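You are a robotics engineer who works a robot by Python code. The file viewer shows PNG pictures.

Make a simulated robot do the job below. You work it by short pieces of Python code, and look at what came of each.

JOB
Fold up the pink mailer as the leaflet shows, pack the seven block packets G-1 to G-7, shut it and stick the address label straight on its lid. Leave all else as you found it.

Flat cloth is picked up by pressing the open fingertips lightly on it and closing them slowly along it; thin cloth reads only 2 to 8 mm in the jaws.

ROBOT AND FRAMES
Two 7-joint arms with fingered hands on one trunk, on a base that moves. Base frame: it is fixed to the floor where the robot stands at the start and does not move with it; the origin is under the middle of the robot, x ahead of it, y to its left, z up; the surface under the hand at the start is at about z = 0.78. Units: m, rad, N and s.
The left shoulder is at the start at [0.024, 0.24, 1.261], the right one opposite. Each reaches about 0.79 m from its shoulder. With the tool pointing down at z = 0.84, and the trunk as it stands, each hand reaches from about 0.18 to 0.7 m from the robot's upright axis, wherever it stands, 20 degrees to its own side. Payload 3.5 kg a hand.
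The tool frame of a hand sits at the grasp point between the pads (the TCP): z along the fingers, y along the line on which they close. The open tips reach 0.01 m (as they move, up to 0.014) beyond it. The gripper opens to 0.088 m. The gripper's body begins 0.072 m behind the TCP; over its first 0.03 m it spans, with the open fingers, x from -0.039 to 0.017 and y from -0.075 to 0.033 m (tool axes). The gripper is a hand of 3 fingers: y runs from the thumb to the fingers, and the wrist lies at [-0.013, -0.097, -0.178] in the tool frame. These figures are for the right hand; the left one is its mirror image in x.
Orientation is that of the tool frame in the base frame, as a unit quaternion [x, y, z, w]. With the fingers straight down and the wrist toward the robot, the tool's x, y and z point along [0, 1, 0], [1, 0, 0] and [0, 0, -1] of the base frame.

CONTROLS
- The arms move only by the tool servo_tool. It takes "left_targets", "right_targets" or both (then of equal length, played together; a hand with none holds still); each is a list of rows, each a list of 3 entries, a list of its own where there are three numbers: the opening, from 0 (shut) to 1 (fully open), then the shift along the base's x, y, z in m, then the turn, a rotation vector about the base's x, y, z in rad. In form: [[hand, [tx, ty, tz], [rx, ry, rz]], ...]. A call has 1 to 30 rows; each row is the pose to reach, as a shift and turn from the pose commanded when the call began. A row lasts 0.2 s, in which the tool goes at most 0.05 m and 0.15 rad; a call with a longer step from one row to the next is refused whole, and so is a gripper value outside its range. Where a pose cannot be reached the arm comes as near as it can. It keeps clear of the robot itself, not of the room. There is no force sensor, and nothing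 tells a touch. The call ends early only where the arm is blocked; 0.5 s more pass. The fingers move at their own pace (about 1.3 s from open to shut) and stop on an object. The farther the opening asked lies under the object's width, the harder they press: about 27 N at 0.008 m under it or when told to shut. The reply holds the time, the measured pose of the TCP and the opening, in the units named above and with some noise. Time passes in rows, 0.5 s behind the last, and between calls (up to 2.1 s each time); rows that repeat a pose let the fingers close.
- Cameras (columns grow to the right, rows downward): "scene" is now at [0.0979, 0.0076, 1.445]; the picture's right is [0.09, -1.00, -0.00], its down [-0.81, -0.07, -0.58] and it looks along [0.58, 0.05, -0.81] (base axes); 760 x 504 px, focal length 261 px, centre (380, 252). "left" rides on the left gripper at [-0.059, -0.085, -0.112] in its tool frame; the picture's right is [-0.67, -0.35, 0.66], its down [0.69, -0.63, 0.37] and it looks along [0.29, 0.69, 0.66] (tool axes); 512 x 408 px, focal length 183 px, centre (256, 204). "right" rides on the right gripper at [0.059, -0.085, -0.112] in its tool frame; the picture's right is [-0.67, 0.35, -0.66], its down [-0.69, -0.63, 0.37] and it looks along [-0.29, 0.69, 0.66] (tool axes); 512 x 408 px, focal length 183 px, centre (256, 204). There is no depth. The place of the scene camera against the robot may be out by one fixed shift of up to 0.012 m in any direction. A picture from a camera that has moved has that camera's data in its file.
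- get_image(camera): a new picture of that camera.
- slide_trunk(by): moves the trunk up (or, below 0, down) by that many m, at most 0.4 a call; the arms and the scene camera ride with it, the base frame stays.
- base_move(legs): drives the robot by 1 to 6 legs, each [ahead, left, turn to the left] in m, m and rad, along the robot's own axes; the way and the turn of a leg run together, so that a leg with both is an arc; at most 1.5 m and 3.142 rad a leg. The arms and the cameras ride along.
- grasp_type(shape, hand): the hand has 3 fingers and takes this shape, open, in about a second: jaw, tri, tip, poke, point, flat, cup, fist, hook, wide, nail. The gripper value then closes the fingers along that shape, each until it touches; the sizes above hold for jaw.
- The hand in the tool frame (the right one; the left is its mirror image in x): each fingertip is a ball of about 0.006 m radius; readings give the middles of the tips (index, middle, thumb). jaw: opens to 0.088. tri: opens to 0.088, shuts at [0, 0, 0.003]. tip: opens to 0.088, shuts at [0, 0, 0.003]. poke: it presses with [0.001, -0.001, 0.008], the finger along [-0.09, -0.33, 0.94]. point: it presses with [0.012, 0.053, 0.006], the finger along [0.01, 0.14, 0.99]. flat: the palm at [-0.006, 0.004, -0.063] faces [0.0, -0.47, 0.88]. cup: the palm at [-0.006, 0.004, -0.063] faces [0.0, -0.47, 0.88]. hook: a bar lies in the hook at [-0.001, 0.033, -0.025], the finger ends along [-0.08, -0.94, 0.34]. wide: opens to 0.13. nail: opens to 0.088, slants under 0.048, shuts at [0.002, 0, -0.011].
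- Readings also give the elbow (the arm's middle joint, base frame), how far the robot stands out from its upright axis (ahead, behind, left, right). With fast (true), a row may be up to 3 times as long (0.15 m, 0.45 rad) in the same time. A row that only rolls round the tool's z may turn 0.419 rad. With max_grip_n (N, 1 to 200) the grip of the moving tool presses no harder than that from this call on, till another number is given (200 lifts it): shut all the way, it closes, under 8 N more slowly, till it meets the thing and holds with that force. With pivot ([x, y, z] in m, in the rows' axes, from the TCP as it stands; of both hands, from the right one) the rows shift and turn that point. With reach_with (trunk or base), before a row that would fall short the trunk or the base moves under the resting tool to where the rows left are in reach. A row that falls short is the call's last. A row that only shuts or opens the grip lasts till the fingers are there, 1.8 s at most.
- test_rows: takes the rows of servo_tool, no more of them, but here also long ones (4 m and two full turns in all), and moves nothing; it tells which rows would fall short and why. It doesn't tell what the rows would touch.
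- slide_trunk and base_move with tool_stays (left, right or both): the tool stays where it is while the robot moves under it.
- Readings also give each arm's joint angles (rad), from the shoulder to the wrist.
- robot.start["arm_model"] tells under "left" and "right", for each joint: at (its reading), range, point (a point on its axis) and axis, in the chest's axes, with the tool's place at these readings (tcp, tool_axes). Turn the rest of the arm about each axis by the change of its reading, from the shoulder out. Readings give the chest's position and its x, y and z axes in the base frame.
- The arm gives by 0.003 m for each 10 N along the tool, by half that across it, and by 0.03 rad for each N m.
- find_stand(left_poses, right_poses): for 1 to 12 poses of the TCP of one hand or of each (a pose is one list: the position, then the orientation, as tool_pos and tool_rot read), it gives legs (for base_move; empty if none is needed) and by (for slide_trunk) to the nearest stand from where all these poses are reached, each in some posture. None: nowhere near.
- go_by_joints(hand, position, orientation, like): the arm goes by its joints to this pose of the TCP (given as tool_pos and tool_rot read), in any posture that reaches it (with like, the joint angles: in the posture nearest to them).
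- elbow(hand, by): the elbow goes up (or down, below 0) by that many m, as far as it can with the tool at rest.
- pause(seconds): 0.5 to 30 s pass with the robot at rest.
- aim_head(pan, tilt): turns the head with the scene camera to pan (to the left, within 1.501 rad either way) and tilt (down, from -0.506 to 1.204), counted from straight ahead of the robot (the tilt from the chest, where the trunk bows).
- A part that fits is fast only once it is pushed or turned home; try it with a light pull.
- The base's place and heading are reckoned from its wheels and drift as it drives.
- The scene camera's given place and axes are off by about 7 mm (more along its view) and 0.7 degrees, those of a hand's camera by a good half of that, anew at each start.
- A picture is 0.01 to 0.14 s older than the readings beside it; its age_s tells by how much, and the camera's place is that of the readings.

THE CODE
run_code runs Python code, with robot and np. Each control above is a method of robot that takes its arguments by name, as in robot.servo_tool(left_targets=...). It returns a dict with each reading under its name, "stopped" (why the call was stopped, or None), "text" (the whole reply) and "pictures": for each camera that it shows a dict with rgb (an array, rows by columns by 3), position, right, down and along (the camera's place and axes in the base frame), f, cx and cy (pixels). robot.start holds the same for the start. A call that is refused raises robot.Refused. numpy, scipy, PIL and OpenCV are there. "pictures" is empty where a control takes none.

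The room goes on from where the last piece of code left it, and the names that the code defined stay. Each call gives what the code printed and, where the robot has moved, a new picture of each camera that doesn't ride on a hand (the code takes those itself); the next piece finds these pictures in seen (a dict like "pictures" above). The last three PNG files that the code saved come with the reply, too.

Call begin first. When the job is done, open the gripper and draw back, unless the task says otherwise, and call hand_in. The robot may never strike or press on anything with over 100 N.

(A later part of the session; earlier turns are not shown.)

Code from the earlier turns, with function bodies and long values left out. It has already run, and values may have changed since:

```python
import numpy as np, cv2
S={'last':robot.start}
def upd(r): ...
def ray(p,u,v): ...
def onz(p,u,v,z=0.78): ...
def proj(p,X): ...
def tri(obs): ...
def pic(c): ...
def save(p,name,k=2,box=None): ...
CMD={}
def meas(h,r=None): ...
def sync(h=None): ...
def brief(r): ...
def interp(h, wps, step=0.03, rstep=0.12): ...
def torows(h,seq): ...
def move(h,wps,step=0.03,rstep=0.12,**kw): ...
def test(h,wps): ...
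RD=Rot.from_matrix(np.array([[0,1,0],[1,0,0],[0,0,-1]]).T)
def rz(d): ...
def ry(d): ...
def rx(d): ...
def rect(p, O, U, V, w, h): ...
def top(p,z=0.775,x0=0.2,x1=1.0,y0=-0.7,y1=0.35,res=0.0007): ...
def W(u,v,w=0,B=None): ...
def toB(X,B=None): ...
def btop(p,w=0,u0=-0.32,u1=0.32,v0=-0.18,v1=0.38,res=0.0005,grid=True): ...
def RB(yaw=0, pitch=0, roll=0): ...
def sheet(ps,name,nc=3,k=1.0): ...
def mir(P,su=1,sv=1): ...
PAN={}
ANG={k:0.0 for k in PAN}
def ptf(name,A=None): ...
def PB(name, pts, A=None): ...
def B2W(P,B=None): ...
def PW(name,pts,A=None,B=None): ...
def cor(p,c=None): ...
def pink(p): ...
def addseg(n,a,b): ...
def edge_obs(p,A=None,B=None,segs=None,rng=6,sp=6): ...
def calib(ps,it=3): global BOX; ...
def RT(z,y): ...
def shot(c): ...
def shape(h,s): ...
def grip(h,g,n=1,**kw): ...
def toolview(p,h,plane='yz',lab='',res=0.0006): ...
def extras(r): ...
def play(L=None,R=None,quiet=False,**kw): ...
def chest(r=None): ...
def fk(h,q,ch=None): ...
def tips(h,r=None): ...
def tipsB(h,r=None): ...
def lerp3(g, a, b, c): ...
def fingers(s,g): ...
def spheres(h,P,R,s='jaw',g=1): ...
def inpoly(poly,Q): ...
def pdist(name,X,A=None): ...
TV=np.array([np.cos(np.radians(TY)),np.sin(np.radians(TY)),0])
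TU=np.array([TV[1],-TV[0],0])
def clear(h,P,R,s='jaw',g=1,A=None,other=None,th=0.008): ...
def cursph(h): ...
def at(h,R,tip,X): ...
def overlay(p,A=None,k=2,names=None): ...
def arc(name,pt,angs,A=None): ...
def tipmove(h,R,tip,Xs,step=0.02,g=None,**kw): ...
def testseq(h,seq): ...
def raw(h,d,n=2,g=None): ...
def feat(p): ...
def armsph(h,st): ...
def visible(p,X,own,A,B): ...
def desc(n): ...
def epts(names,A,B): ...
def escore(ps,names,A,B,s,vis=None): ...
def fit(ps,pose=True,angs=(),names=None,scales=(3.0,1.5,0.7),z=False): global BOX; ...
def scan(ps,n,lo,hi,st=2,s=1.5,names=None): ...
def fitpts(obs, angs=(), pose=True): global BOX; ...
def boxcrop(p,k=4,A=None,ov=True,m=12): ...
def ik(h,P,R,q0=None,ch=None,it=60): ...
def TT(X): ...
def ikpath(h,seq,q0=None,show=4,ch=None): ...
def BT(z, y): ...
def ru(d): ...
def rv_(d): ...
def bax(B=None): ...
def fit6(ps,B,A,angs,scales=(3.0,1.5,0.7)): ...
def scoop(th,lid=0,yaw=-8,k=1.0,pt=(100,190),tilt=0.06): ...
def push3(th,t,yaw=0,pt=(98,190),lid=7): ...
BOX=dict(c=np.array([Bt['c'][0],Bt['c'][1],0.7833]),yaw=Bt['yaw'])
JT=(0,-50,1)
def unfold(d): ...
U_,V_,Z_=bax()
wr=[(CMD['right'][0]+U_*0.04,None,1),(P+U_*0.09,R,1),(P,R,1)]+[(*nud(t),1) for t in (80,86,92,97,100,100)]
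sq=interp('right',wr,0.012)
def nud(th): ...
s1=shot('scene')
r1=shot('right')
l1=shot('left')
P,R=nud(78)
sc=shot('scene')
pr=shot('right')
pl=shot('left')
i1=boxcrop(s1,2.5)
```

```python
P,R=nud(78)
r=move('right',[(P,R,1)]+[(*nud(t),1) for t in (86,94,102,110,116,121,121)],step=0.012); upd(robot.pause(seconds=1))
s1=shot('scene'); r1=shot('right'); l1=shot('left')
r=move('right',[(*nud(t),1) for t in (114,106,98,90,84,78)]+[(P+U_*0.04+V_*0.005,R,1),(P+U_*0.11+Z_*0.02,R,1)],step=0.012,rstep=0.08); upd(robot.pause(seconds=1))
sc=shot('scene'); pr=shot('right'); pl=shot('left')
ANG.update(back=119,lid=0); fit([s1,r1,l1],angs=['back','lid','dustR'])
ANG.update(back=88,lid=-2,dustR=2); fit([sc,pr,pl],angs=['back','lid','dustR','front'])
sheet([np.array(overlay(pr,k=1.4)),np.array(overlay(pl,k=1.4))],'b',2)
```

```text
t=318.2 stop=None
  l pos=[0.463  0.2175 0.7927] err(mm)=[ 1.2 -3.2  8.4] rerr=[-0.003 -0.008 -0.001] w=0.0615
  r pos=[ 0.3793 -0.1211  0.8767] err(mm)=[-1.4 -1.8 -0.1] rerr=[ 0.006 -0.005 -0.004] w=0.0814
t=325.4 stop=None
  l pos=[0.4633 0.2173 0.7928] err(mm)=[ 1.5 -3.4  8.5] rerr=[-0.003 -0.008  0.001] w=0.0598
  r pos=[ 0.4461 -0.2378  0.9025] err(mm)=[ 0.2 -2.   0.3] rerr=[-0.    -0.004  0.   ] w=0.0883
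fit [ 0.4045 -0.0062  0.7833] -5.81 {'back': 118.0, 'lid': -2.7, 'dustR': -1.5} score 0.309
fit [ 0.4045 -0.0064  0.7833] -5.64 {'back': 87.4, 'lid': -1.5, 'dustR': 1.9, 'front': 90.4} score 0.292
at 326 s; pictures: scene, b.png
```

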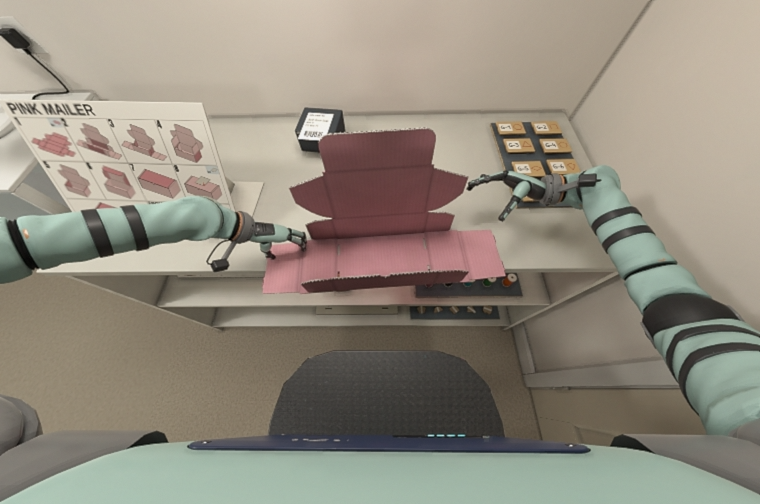

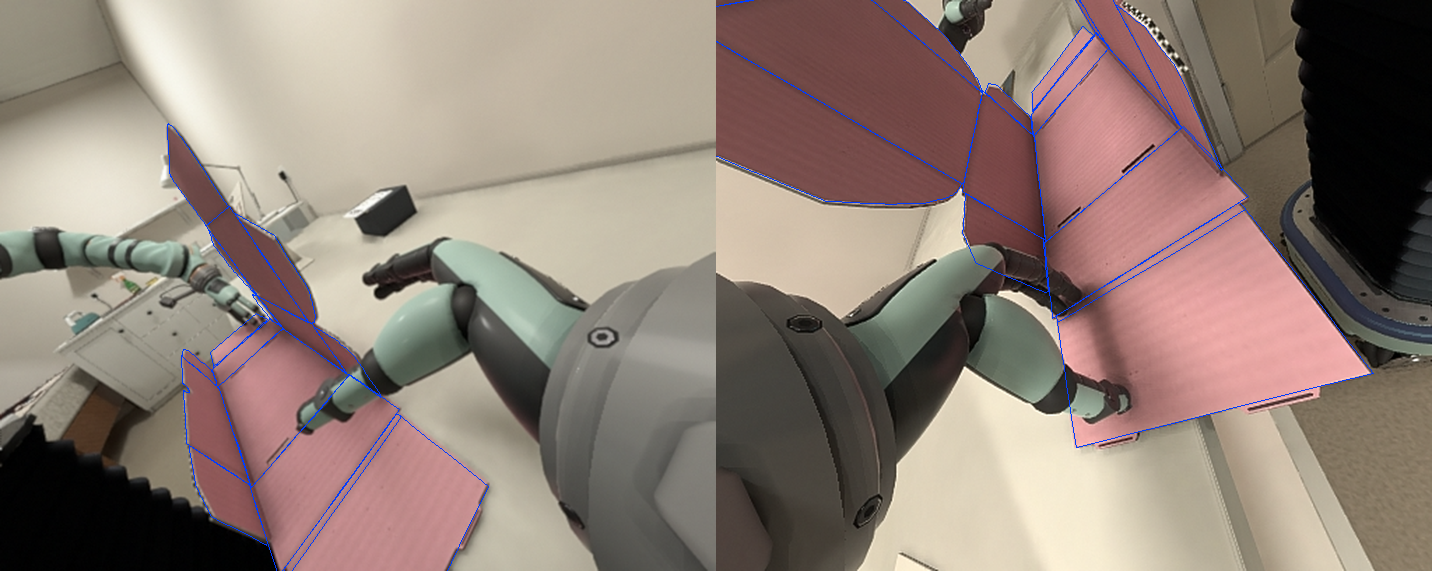

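```python
def touch(h,name,pt,A,R,s='jaw',g=0,tip=(-2,3,3),side=-1,gap=0.0,parts=('index','middle','thumb')):
    # place the hand so that its fingers just touch the panel's outer (side=-1) or inner (+1) face
    P=at(h,R,tip,PW(name,(*pt,side*8),A)[0]); T=ptf(name,A); n=T[:3,2]@np.array(bax())
    for _ in range(2):
        X,rad,lab=spheres(h,P,R,s,g); Q=(toB(X)-T[:3,3])@T[:3,:3]
        m=inpoly(np.array(PAN[name][3],float),Q[:,:2]*1000)&np.array([l.startswith(parts) for l in lab])
        if not m.any(): break
        d=(side*Q[m,2]-rad[m]).min()-(0.0018 if side<0 else 0); P=P-side*n*(d-gap)
    return P
def chk(h,seq,s='jaw',A=None,skip=(),th=0.003,other=True):
    res={}; o=cursph('left' if h=='right' else 'right') if other else None
    for i,(P,R,g) in enumerate(seq):
        for k,v in clear(h,P,R,s,g,A,o,th).items():
            if not k.startswith(tuple(skip)) and v<res.get(k,(99,))[0]: res[k]=(v,i)
    return res
def hold_seq(h,u,v,yaw,g=0.5,press=0.002,via=()):
    R=RB(yaw); P=W(u,v,press)
    return interp(h,list(via)+[(W(u,v-0.01,0.12),R,g),(W(u,v,0.03),R,g),(W(u,v,0.013),R,g,2),(P,R,g,4)],0.025)
FLOOR=('base','table','side','in','sp')
sq=hold_seq('left',-0.015,0.012,-40,via=[(CMD['left'][0]+[0,0,0.02],None,0.5),(W(-0.24,0.0,0.12),RB(-60),0.5)])
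print(chk('left',sq,skip=FLOOR)); assert testseq('left',sq)
r=play(L=sq); print(tipsB('left'))
Re=RB(90,35)
angs=[-12,0,12,24,36,48,60,72,84,96,108,118,127,135]
def earpose(h,n,a,R,r=46,w=36):
    s=1 if n[-1]=='R' else -1; sv=1 if n[1]=='B' else -1
    return touch(h,n,(s*(112+r),sv*(69.7+w)),dict(ANG,**{n:a}),R)
for a in (0,24,60,96,135):
    P=earpose('right','eBR',a,Re); print(a,np.round(toB(P)*1000),clear('right',P,Re,'jaw',0,dict(ANG,eBR=a),cursph('left'),0.008))
P=earpose('right','eBR',-12,Re)
wr=[(W(0.27,0.02,0.15),RB(90,35),0),(P+bax()[0]*0.06+[0,0,0.04],Re,0),(P+bax()[0]*0.04,Re,0),(P,Re,0)]
sq=interp('right',wr,0.02); print(chk('right',sq)); testseq('right',sq+[(earpose('right','eBR',a,Re),Re,0) for a in angs])
```

```text
{}
test left : every row is in reach
t=332.1 stop=None
  l pos=[0.4175 0.0062 0.7934] err(mm)=[-0.4 -1.2  8.1] rerr=[-0.003  0.001 -0.005] w=0.0436
  r pos=[ 0.4459 -0.2365  0.9036] err(mm)=[-0.  -0.7  1.4] rerr=[-0.    -0.004  0.   ] w=0.0883
[[  7.   28.5   7.2]
 [ -3.7  38.1   7.7]
 [-33.4 -11.6   7. ]]
0 [162.  86.  36.] {'eBR:index': 0, 'eBR:index_tip': 1, 'eBR:thumb': 7, 'eBR:thumb_tip': 7}
24 [164.  65.  37.] {'eBR:index': 0, 'eBR:index_tip': 0}
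60 [151.  36.  38.] {'eBR:index': 2, 'eBR:index_tip': 0, 'eBR:middle': 3, 'eBR:middle_tip': 3}
96 [128.  22.  39.] {'eBR:index_tip': 7, 'eBR:middle': 0, 'eBR:middle_tip': 0}
135 [97. 24. 39.] {'eBR:middle': 0, 'eBR:middle_tip': 0}
{}
test right : every row is in reach
at 332 s; pictures: scene
```

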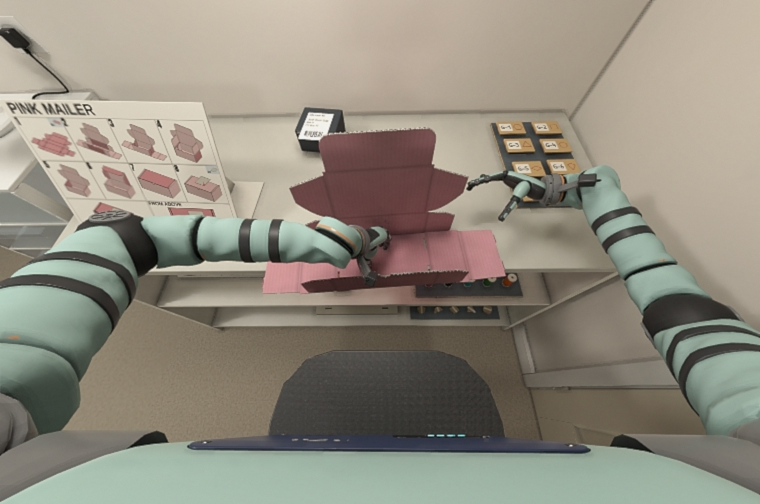

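```python
def look(angs,pose=True,name='a',show=('scene','left'),scales=(3.0,1.5,0.7),kk=1.4):
    ps={c:shot(c) for c in ('scene','left','right')}; fit(list(ps.values()),pose=pose,angs=angs,scales=scales); S['ps']=ps
    ims=[np.array(boxcrop(ps[c],2.5) if c=='scene' else overlay(ps[c],k=kk)) for c in show]
    if name: sheet(ims,name,len(ims) if len(ims)<3 else 2)
    return ims
r=play(R=sq); print(r['stands out'])
r=move('right',[(earpose('right','eBR',a,Re),Re,0) for a in angs+[135,135]],step=0.012); print(tipsB('right'))
ANG.update(eBR=133,back=89); look(['eBR','back'],name='a',show=('scene','right'))
r=move('right',[(earpose('right','eBR',a,Re),Re,0) for a in (125,112,100,88,75)]+[(W(0.175,0.01,0.05),Re,0)],step=0.012); upd(robot.pause(seconds=1))
ANG.update(eBR=95,back=88); _=look(['eBR','back','lid'],name='b',show=('scene','right'))
```

```text
t=338.2 stop=None
  l pos=[0.4177 0.0057 0.7938] err(mm)=[-0.2 -1.7  8.5] rerr=[-0.004 -0.006  0.001] w=0.0432
  r pos=[ 0.4841 -0.1714  0.8202] err(mm)=[-0.1  1.2  1.4] rerr=[-0.001 -0.    -0.   ] w=0.0
[0.592, 0.254, 0.421, 0.381]
t=341.5 stop=None
  l pos=[0.4178 0.0056 0.7935] err(mm)=[-0.1 -1.8  8.2] rerr=[-0.    -0.004 -0.001] w=0.0441
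  r pos=[ 0.4176 -0.106   0.8231] err(mm)=[-0.8 -0.8  1. ] rerr=[-0.001  0.    -0.002] w=0.0
[[99.6 18.3 36.7]
 [96.6 32.4 38. ]
 [96.1 25.2 42.5]]
fit [ 0.4048 -0.0056  0.7833] -5.66 {'eBR': 130.4, 'back': 83.9} score 0.334
t=343.8 stop=None
  l pos=[0.4177 0.0055 0.7937] err(mm)=[-0.2 -1.9  8.4] rerr=[-0.002 -0.005 -0.001] w=0.0442
  r pos=[ 0.3948 -0.1805  0.8339] err(mm)=[-2.7  0.2  0.6] rerr=[-0.001 -0.    -0.   ] w=0.0
fit [ 0.4039 -0.0048  0.7833] -5.62 {'eBR': 93.7, 'back': 87.3, 'lid': -1.7} score 0.268
at 345 s; pictures: scene, a.png, b.png
```

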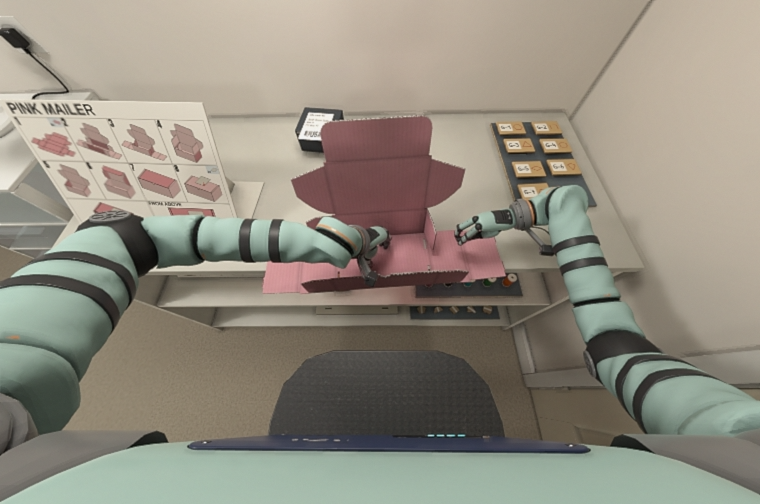

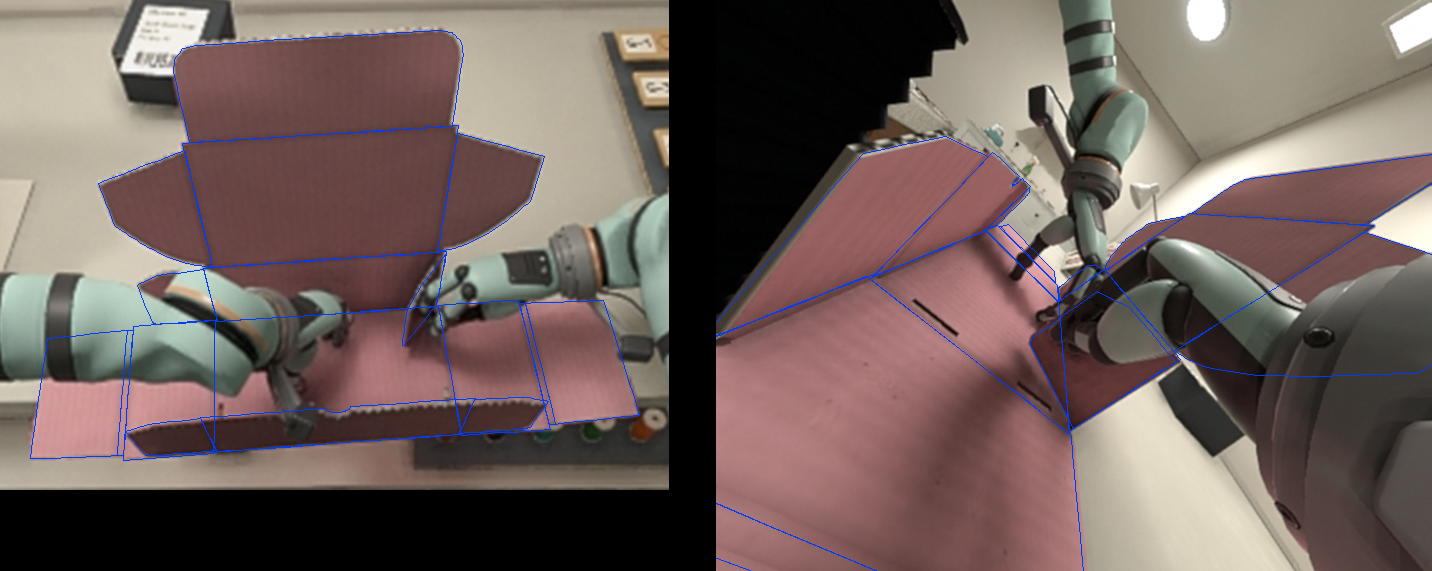

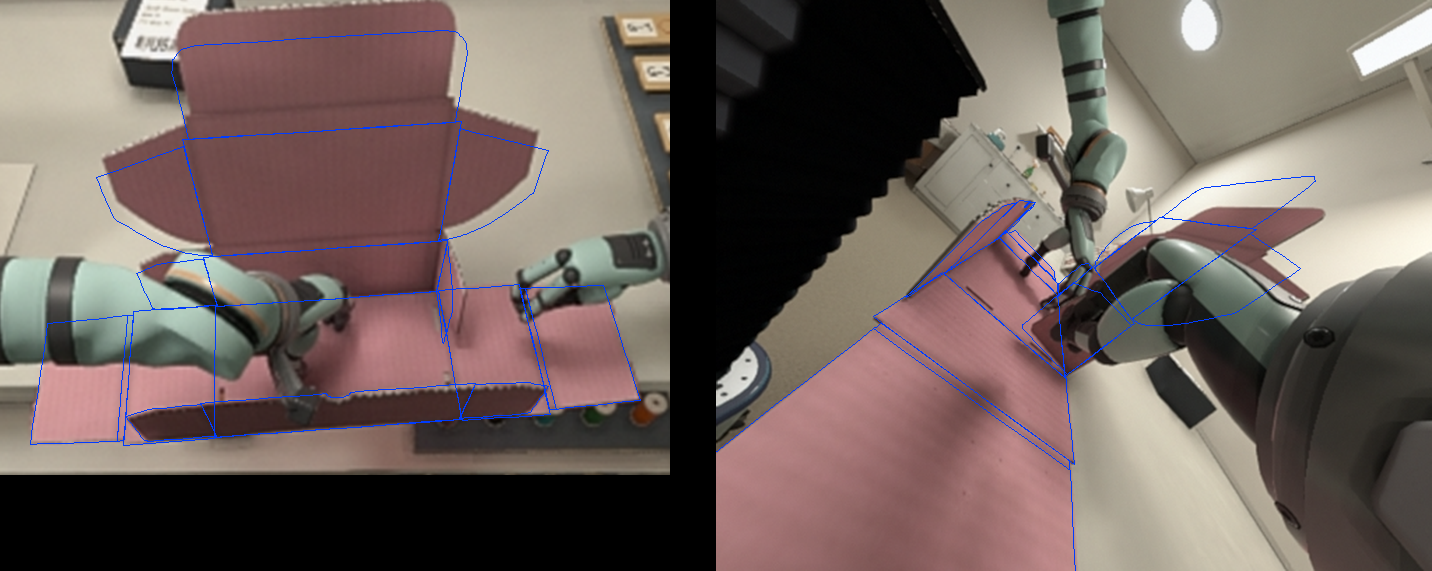

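```python
ANG.update(eBR=82,back=79,lid=-2); _=look(['eBR','back','lid'],name='b',show=('scene','left'))
```

```text
fit [ 0.404  -0.0039  0.7833] -5.62 {'eBR': 82.6, 'back': 79.7, 'lid': -1.2} score 0.348
at 345 s; pictures: b.png
```

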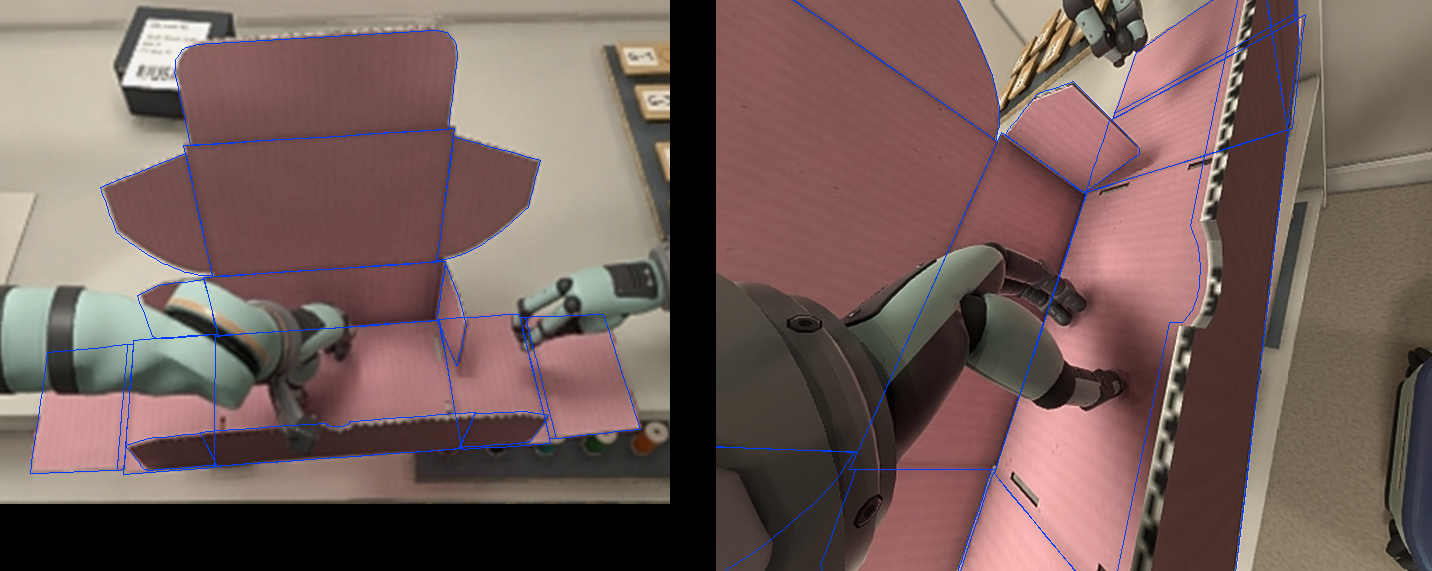

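```python
ANG.update(back=83)
for a in (100,148):
    P=earpose('right','eBR',a,Re,w=24); print(a,np.round(toB(P)*1000),clear('right',P,Re,'jaw',0,dict(ANG,eBR=a),cursph('left'),0.010))
r=move('right',[(earpose('right','eBR',a,Re,w=24),Re,0) for a in (70,85,100,112,124,134,142,148,148,148)],step=0.012); print(tipsB('right'))
ANG.update(eBR=144,back=81); look(['eBR','back'],name=None)
r=move('right',[(earpose('right','eBR',a,Re,w=24),Re,0) for a in (138,125,112,100,88,75)]+[(W(0.175,0.01,0.035),Re,0)],step=0.012); upd(robot.pause(seconds=1))
ANG.update(eBR=92,back=81); _=look(['eBR','back','lid'],name='b',show=('scene','left'))
for yw,pt in ((90,35),(75,20),(60,10),(90,20)):
    R=RB(yw,pt); print(yw,pt)
    for a in (-12,24,60,96,148):
        P=earpose('right','eFR',a,R,w=24); print('  ',a,np.round(toB(P)*1000),{k:v for k,v in clear('right',P,R,'jaw',0,dict(ANG,eFR=a),cursph('left'),0.008).items() if not k.startswith(('eFR:in','eFR:mid','eFR:thumb_'))})
```

```text
100 [125.  23.  30.] {'eBR:index_tip': 8, 'eBR:middle': 0, 'eBR:middle_tip': 0}
148 [86. 32. 29.] {'eBR:middle': 1, 'eBR:middle_tip': 0}
t=347.4 stop=None
  l pos=[0.418  0.0056 0.794 ] err(mm)=[ 0.1 -1.8  8.7] rerr=[-0.006 -0.007 -0.001] w=0.043
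  r pos=[ 0.426  -0.0953  0.8148] err(mm)=[-1.  -2.3  2.2] rerr=[-0.001 -0.    -0.   ] w=0.0
[[90.6 26.3 28.4]
 [87.6 40.4 29.7]
 [87.1 33.2 34.2]]
fit [ 0.404  -0.0041  0.7833] -5.6 {'eBR': 142.1, 'back': 77.1} score 0.331
t=349.9 stop=None
  l pos=[0.4178 0.0055 0.7939] err(mm)=[-0.1 -1.9  8.6] rerr=[ 0.002 -0.004 -0.001] w=0.0447
  r pos=[ 0.3973 -0.1802  0.8186] err(mm)=[ 0.4 -1.   0.3] rerr=[-0.001  0.    -0.002] w=0.0
fit [ 0.4045 -0.0039  0.7833] -5.68 {'eBR': 92.4, 'back': 72.9, 'lid': 0.2} score 0.33
90 35
   -12 [158. -98.  25.] {'eFR:thumb': 7}
   24 [166. -71.  25.] {}
   60 [156. -41.  25.] {}
   96 [126. -24.  24.] {}
   148 [ 85. -34.  24.] {}
75 20
   -12 [ 156. -100.   26.] {}
   24 [168. -78.  26.] {}
   60 [162. -46.  26.] {}
   96 [132. -24.  25.] {}
   148 [ 85. -34.  26.] {}
60 10
   -12 [ 154. -106.   27.] {}
   24 [169. -84.  27.] {}
   60 [165. -49.  26.] {}
   96 [132. -25.  26.] {}
   148 [ 83. -35.  26.] {'eFR:thumb': 3}
90 20
   -12 [158. -96.  26.] {'eFR:thumb': 5}
   24 [167. -74.  26.] {}
   60 [163. -46.  26.] {}
   96 [136. -23.  25.] {}
   148 [ 86. -32.  26.] {}
at 351 s; pictures: scene, b.png
```

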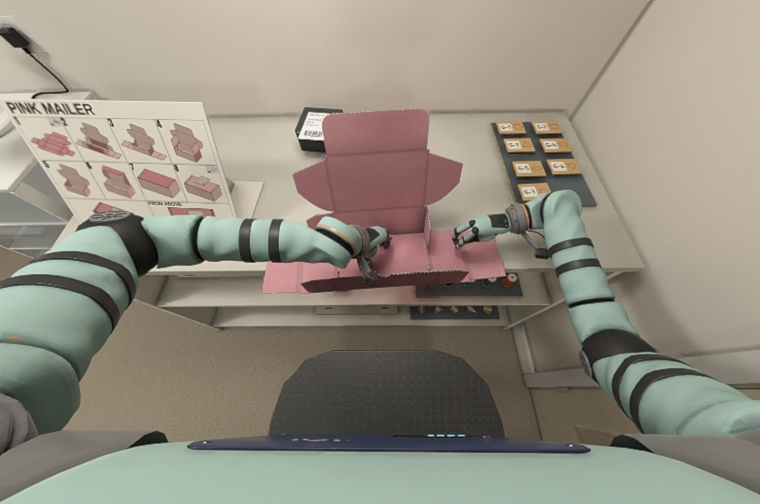

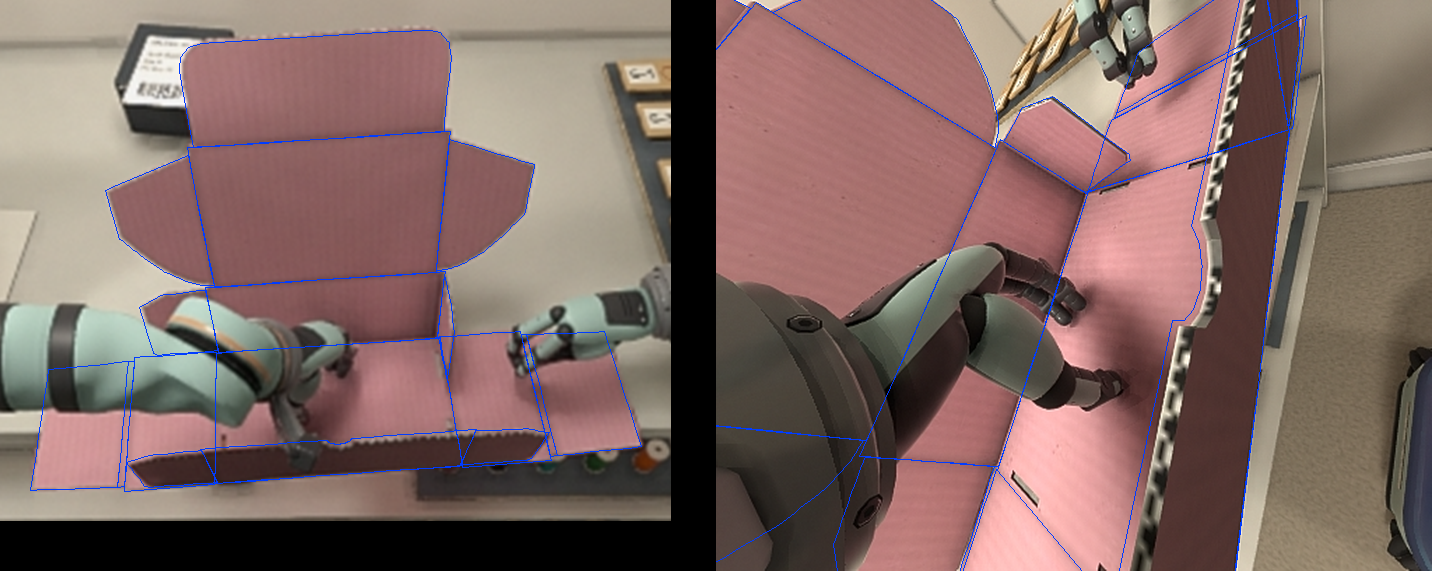

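```python
for i in range(2):
    upd(robot.pause(seconds=8)); look(['eBR','back','lid','front'],name=None,scales=(1.5,0.7))
```

```text
fit [ 0.4046 -0.0038  0.7833] -5.7 {'eBR': 92.2, 'back': 72.5, 'lid': 0.9, 'front': 89.3} score 0.342
fit [ 0.4047 -0.0037  0.7833] -5.74 {'eBR': 92.2, 'back': 72.6, 'lid': 0.8, 'front': 89.3} score 0.343
at 367 s; pictures: scene
```

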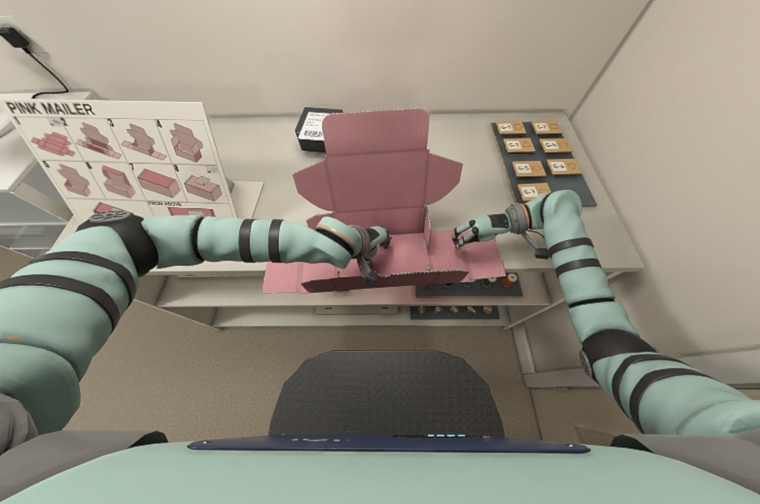

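```python
def earpath(h,n,R,amax=134):
    wall='back' if n[1]=='B' else 'front'; a0=ANG[wall]; ANG[wall]=a0
    pre=earpose(h,n,-14,R,w=48); go=[]
    for a in (0,12,24,36,48,60,72,84,96,108,118,127,amax,amax,amax):
        ANG[wall]=a0+(91-a0)*min(1,max(a,0)/60); go.append((earpose(h,n,a,R,w=48-16*max(0,a-60)/(amax-60)),R,0))
    back=[(earpose(h,n,a,R,w=32-12*(amax-a)/(amax-70)),R,0) for a in (amax-12,amax-26,amax-40,amax-52,70)]
    ANG[wall]=a0
    return pre,go,back
Re=RB(82,25); pre,go,bk=earpath('right','eFR',Re)
sq=interp('right',[(W(0.215,0.0,0.06),Re,0),(W(0.215,-0.10,0.06),Re,0),(pre,Re,0)],0.02); print(chk('right',sq))
assert testseq('right',sq+go)
r=play(R=sq); print(r['stands out'])
r=move('right',go,step=0.012); print(tipsB('right'))
ANG.update(eFR=129); look(['eFR','front'],name='a',show=('scene','left'))
r=move('right',bk+[(W(0.175,-0.02,0.03),Re,0)],step=0.012); upd(robot.pause(seconds=0.5))
ANG.update(eFR=83,front=87); _=look(['eFR','front'],name='b',show=('scene','left'))
```

```text
{}
test right : every row is in reach
t=369.5 stop=None
  l pos=[0.4176 0.0055 0.7937] err(mm)=[-0.3 -1.9  8.4] rerr=[ 0.002 -0.004 -0.001] w=0.0442
  r pos=[ 0.29   -0.1503  0.8333] err(mm)=[-0.3 -0.8  0.9] rerr=[-0.    -0.003  0.003] w=0.0
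[0.468, 0.254, 0.421, 0.424]
t=373.3 stop=None
  l pos=[0.4207 0.0076 0.7959] err(mm)=[ 2.8  0.2 10.6] rerr=[-0.013 -0.001 -0.001] w=0.0436
  r pos=[ 0.3629 -0.1068  0.8249] err(mm)=[ -5.  -11.    8.9] rerr=[ 0.    -0.017 -0.006] w=0.0
[[109.  -36.8  38.5]
 [119.7 -25.5  40.5]
 [105.4 -29.8  43.3]]
fit [ 0.4046 -0.0037  0.7833] -5.74 {'eFR': 129.0, 'front': 89.2} score 0.081
t=376.3 stop=None
  l pos=[0.4193 0.0056 0.7924] err(mm)=[ 1.4 -1.8  7.1] rerr=[-0.    -0.004 -0.001] w=0.0444
  r pos=[ 0.3673 -0.1777  0.8142] err(mm)=[ 0.1 -1.8  0.9] rerr=[ 0.002 -0.003  0.003] w=0.0
fit [ 0.4033 -0.0033  0.7833] -5.2 {'eFR': 82.9, 'front': 86.8} score 0.101
at 377 s; pictures: scene, a.png, b.png
```

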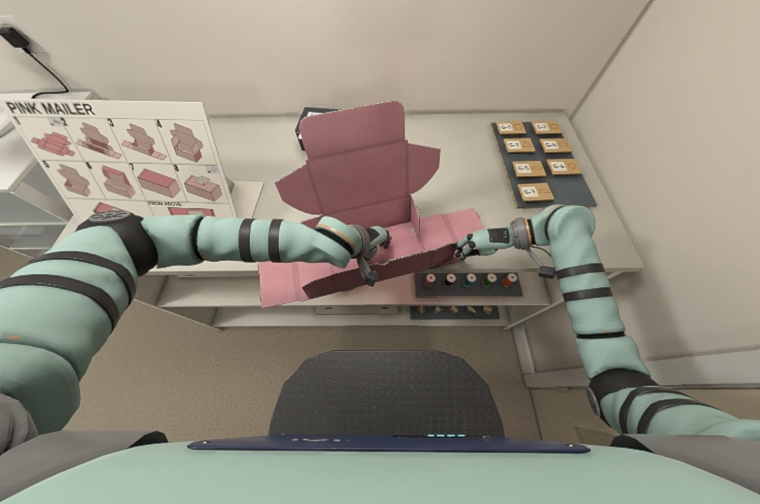

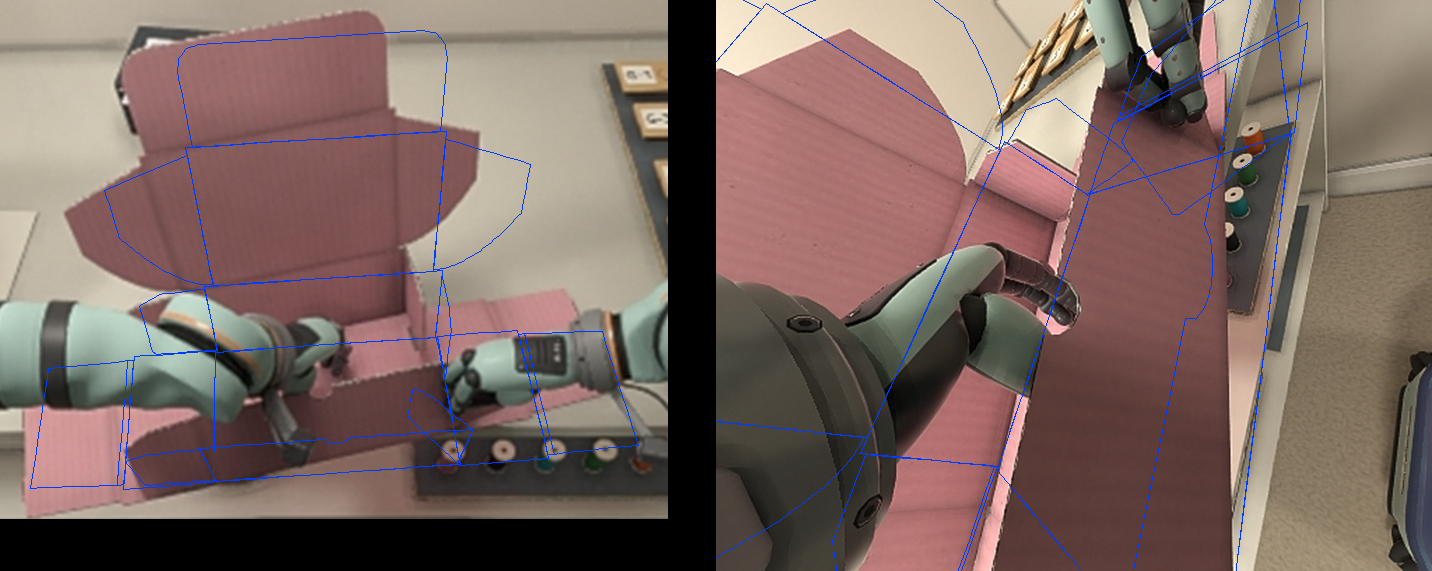

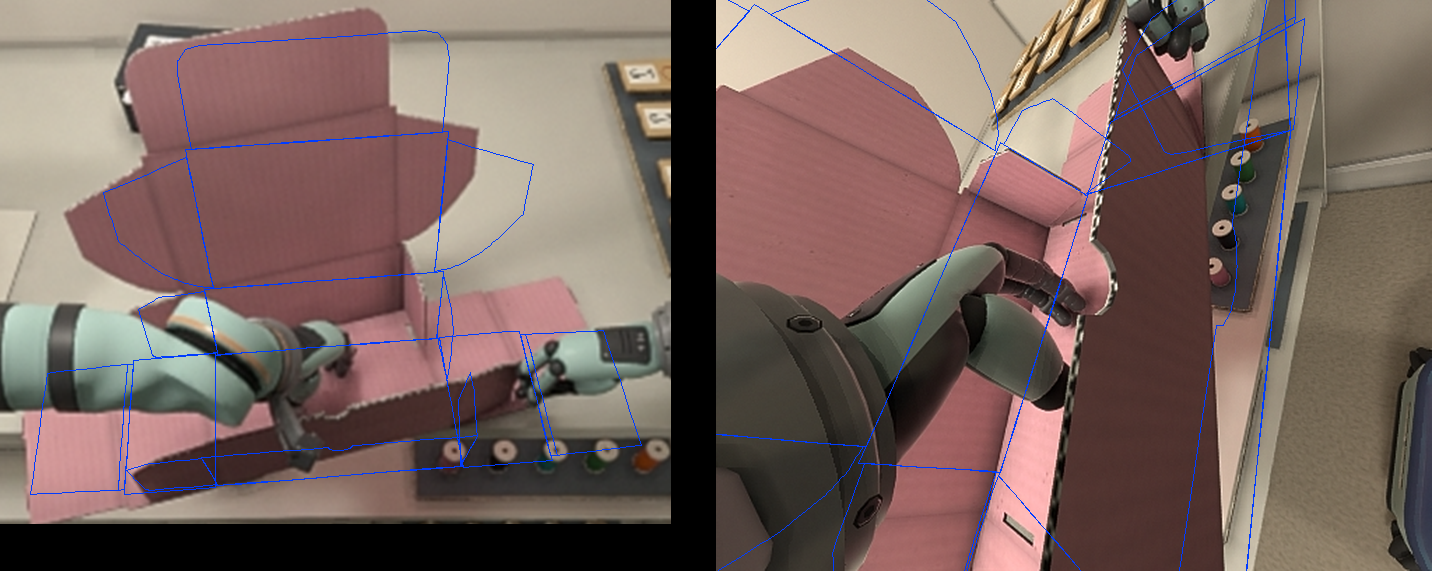

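```python
r=move('right',[(W(0.19,-0.075,0.035),Re,0),(W(0.22,-0.09,0.06),Re,0)],step=0.012); upd(robot.pause(seconds=0.5))
sc=shot('scene'); save(sc,'a',4,(240,80,520,330))
sheet([shot('left'),shot('right')],'b',2,1.4)
```

```text
t=379.0 stop=None
  l pos=[0.419  0.0064 0.7932] err(mm)=[ 1.1 -1.   7.9] rerr=[ 0.004 -0.    -0.001] w=0.0431
  r pos=[ 0.2944 -0.214   0.8433] err(mm)=[0.7 0.2 0. ] rerr=[ 0.002 -0.003  0.003] w=0.0
at 380 s; pictures: scene, a.png, b.png
```

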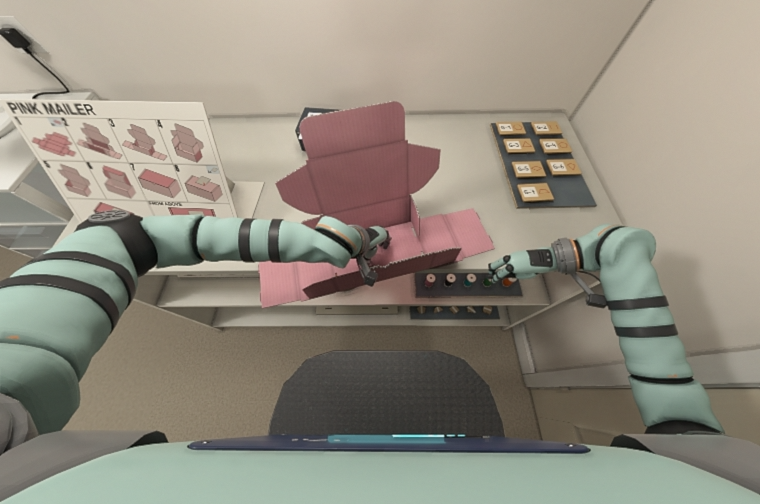

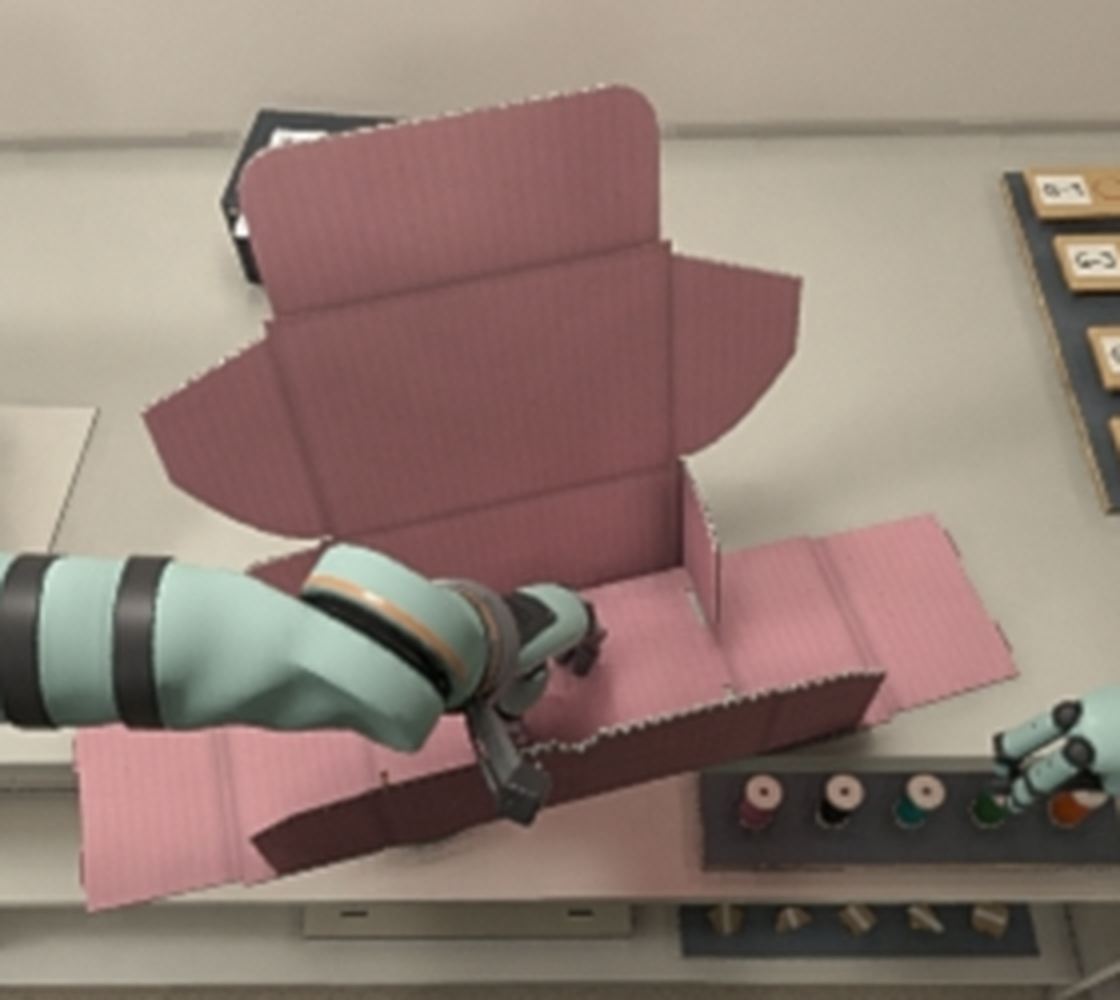

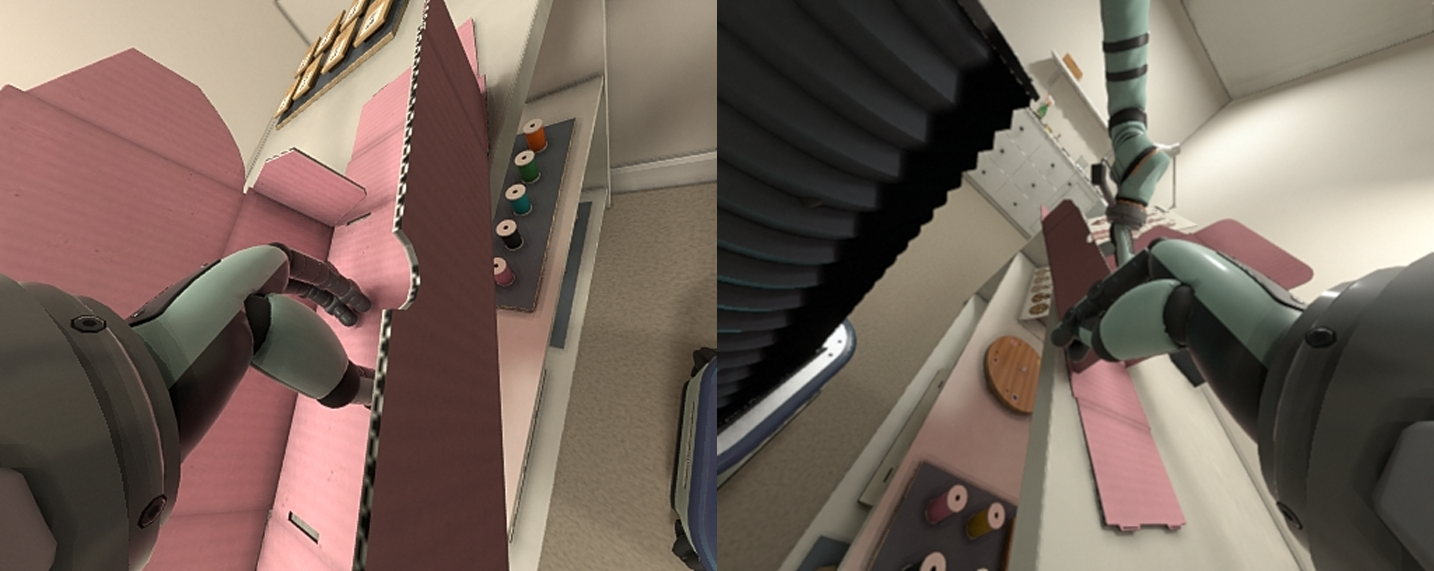

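```python
def zp(x,y,k=4,o=(240,80)): return (o[0]+x/k,o[1]+y/k)
ANG.update(eFR=3,front=92)
fitpts([(sc,'inR',(283.5,-63.5),zp(1019,675)),(sc,'inR',(283.5,63.5),zp(933,515)),(sc,'inL',(-283.5,-63.5),zp(90,910)),(sc,'dustR',(176,255),zp(803,278)),(sc,'dustL',(-176,255),zp(143,412)),(sc,'eFR',(177,-134),zp(886,674)),(sc,'eFL',(-177,-134),zp(252,838))],angs=['back','front'])
_=look(['back','lid','front','eFR','eBR'],show=('scene','left'),scales=(1.5,0.7)); print(TT(BOX['c']),tipsB('left'))
```

```text
fitpts [0.4245 0.0059 0.7833] 5.26 {'back': 74.6, 'front': 88.1} [ 0.2 -0.1  0.1 -0.1 -0.3  0.3  0.9 -0.4 -0.9 -0.4  0.9 -0.5 -0.9  0.2]
fit [0.4212 0.007  0.7833] 5.33 {'back': 73.6, 'lid': 0.1, 'front': 89.6, 'eFR': 2.4, 'eBR': 93.0} score 0.392
[-0.081  0.413  0.783] [[ 25.5  11.1   6.5]
 [ 15.5  21.8   7.4]
 [-21.8 -19.5   7.6]]
at 380 s; pictures: a.png
```

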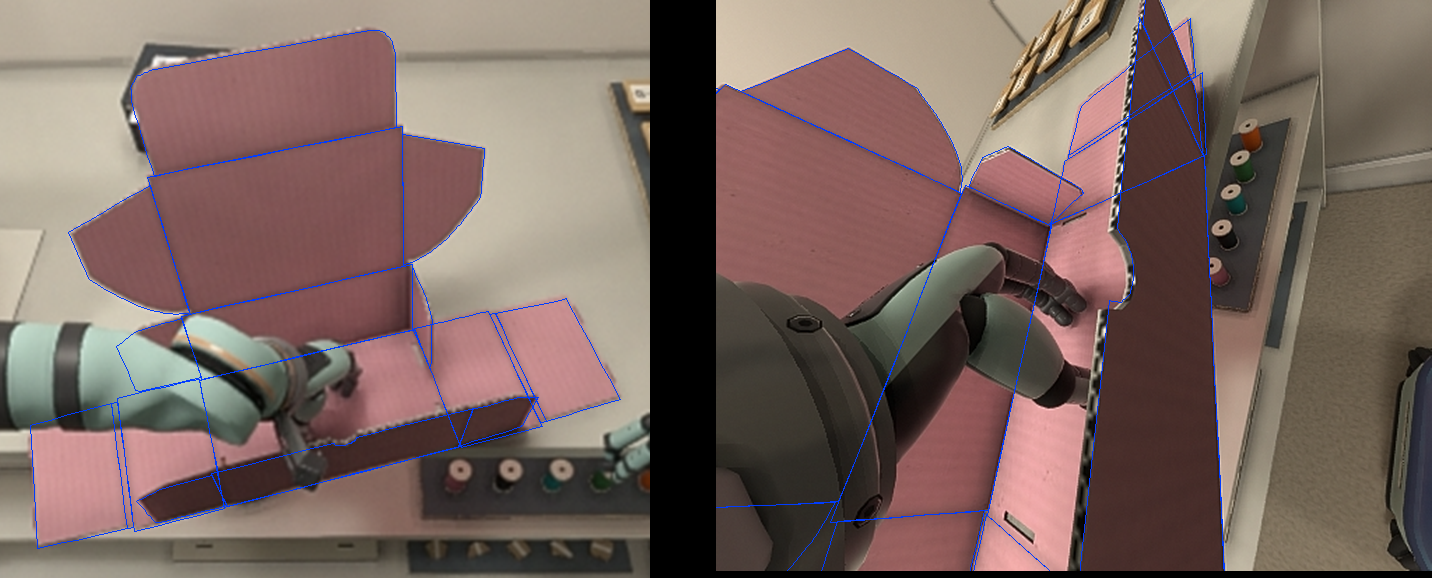

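```python
def mkB(tu,tv,yaw): return dict(c=TU*tu+TV*tv+[0,0,0.7833],yaw=yaw)
def both(wl,wr,step=0.02,rstep=0.12,**kw):
    # waypoint lists of equal length, played in step
    L=[];R=[];sv={h:list(CMD[h]) for h in CMD}
    for a,b in zip(wl,wr):
        n=max(len(interp('left',[a],step,rstep)),len(interp('right',[b],step,rstep)))
        la=interp('left',[(a[0],a[1],a[2] if len(a)>2 else None,n)],step,rstep); rb=interp('right',[(b[0],b[1],b[2] if len(b)>2 else None,n)],step,rstep)
        L+=la;R+=rb;CMD['left']=list(la[-1]);CMD['right']=list(rb[-1])
    CMD.update(sv); return L,R
def test2(L,R):
    idx=np.linspace(0,len(L)-1,min(30,len(L))).astype(int)
    r=robot.test_rows(left_targets=torows('left',[L[i] for i in idx]),right_targets=torows('right',[R[i] for i in idx])); print('test2:',' | '.join(x for x in r['text'].split('\n') if 'fingertips at' not in x)); return 'every row is in reach' in r['text']
Bn=mkB(-0.06,0.415,-10.0)
def pin(u,w,g,B=None,yw=0): B=B or BOX; return (W(u,-0.0705,w,B),rz(B['yaw']+yw)*RD,g)
wl=[(CMD['left'][0]+[0,0,0.025],None,0.4),(W(-0.03,0.0,0.125),RB(-20),0.4),pin(-0.125,0.125,0.4),pin(-0.10,0.125,0.4),pin(-0.10,0.055,0.4)]
wr=[(CMD['right'][0]+[0,0,0.03],None,0.4),(W(0.19,-0.08,0.14),RB(30),0.4),pin(0.125,0.125,0.4),pin(0.10,0.125,0.4),pin(0.10,0.055,0.4)]
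L,R=both(wl,wr); print(chk('left',L,other=False,skip=('base','table')),chk('right',R,other=False)); print(clear('left',*L[-1][:2],'jaw',0.4,None,spheres('right',*R[-1][:2],'jaw',0.4),0.03))
ok=test2(L+[pin(-0.10,0.055,0,Bn)],R+[pin(0.10,0.055,0,Bn)])
```

```text
{} {}
{'front:index': 24, 'front:index_tip': 17, 'front:middle_tip': 17, 'front:thumb': 21, 'front:thumb_tip': 17, 'eFL:index': 28, 'eFL:index_tip': 23, 'eFL:middle_tip': 18, 'eFL:thumb': 24, 'eFL:thumb_tip': 20}
test2: every row is in reach
at 380 s; pictures: scene
```

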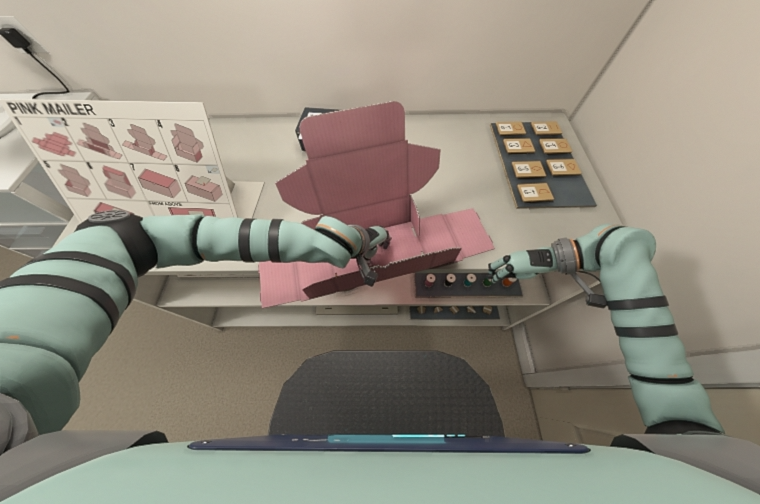

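```python
r=play(L=L,R=R)
L,R=both([(None,None,0.0)],[(None,None,0.0)]); r=play(L=L,R=R,quiet=True)
L,R=both([pin(-0.10,0.056,0,dict(c=BOX['c']+(Bn['c']-BOX['c'])*t,yaw=BOX['yaw']+(Bn['yaw']-BOX['yaw'])*t)) for t in np.linspace(0.125,1,8)],[pin(0.10,0.056,0,dict(c=BOX['c']+(Bn['c']-BOX['c'])*t,yaw=BOX['yaw']+(Bn['yaw']-BOX['yaw'])*t)) for t in np.linspace(0.125,1,8)])
r=play(L=L,R=R); BOX=Bn
L,R=both([(None,None,0.4)],[(None,None,0.4)]); r=play(L=L,R=R,quiet=True)
L,R=both([pin(-0.10,0.125,0.4),(W(-0.12,-0.05,0.135),RB(-20),0.4)],[pin(0.10,0.125,0.4),(W(0.20,-0.07,0.135),RB(40),0.4)]); r=play(L=L,R=R)
_=look(['back','lid','front','eFR','eBR'],show=('scene','left')); print(TT(BOX['c']))
```

```text
extra: {'stopped in row 21 (right hand)': 'the arm was blocked; the commanded pose is now the measured one'}
!! at rows 0 .. 21
t=385.6 stop=stopped in row 21 (right hand): the arm was blocked; the commanded pose is now the measured one
  l pos=[0.344  0.101  0.8445] err(mm)=[2.2 1.  6.2] rerr=[0.006 0.    0.002] w=0.0345
  r pos=[ 0.363  -0.0982  0.8628] err(mm)=[ 2.7  0.9 24.5] rerr=[ 0.005 -0.015  0.   ] w=0.0118
Traceback (most recent call last):
  File "code67", line 2, in <module>
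    r=play(L=L,R=R)
  File "code16", line 23, in play
    raise RuntimeError('move ended short')
RuntimeError: move ended short
at 386 s; pictures: scene
```

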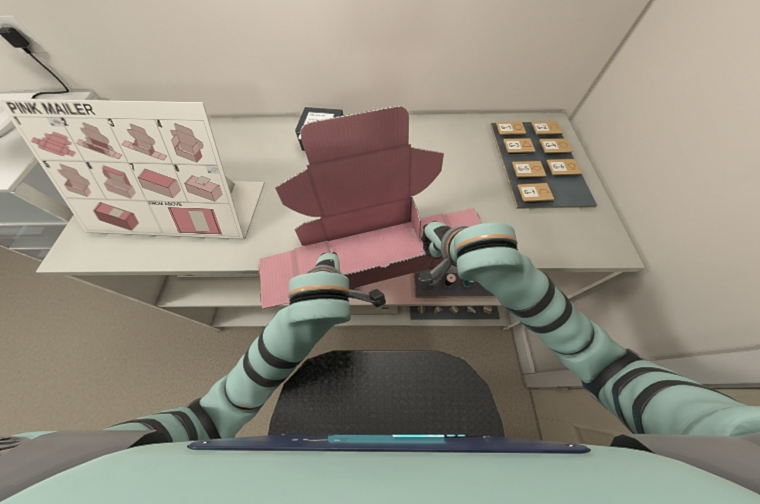

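```python
print(S['last']['right_fingertips'],tipsB('right'),tipsB('left'))
p0=shot('right')
r=move('right',[(CMD['right'][0]+[0,0,0.04],None,0.4)],step=0.02); print(r['right_fingertips'])
sheet([p0,shot('right'),shot('left')],'a',2,1.4)
```

```text
[[0.0032, -0.003, -0.0046], [-0.0097, -0.0007, -0.0059], [-0.001, 0.0055, -0.0054]] [[ 96.1 -70.8  84.1]
 [109.  -68.5  85.4]
 [100.3 -62.3  85. ]] [[ -96.1  -44.9   58.5]
 [-109.6  -43.9   58.3]
 [-101.4  -92.    59.5]]
t=386.6 stop=None
  l pos=[0.344  0.1008 0.8449] err(mm)=[ 0.  -0.2  0.4] rerr=[0. 0. 0.] w=0.0345
  r pos=[ 0.3615 -0.0984  0.9038] err(mm)=[-1.5 -0.2  1. ] rerr=[0.001 0.001 0.001] w=0.0146
[[0.0046, -0.0019, -0.0033], [-0.0088, 0.0, -0.007], [-0.0015, 0.0065, -0.0062]]
at 387 s; pictures: scene, a.png
```

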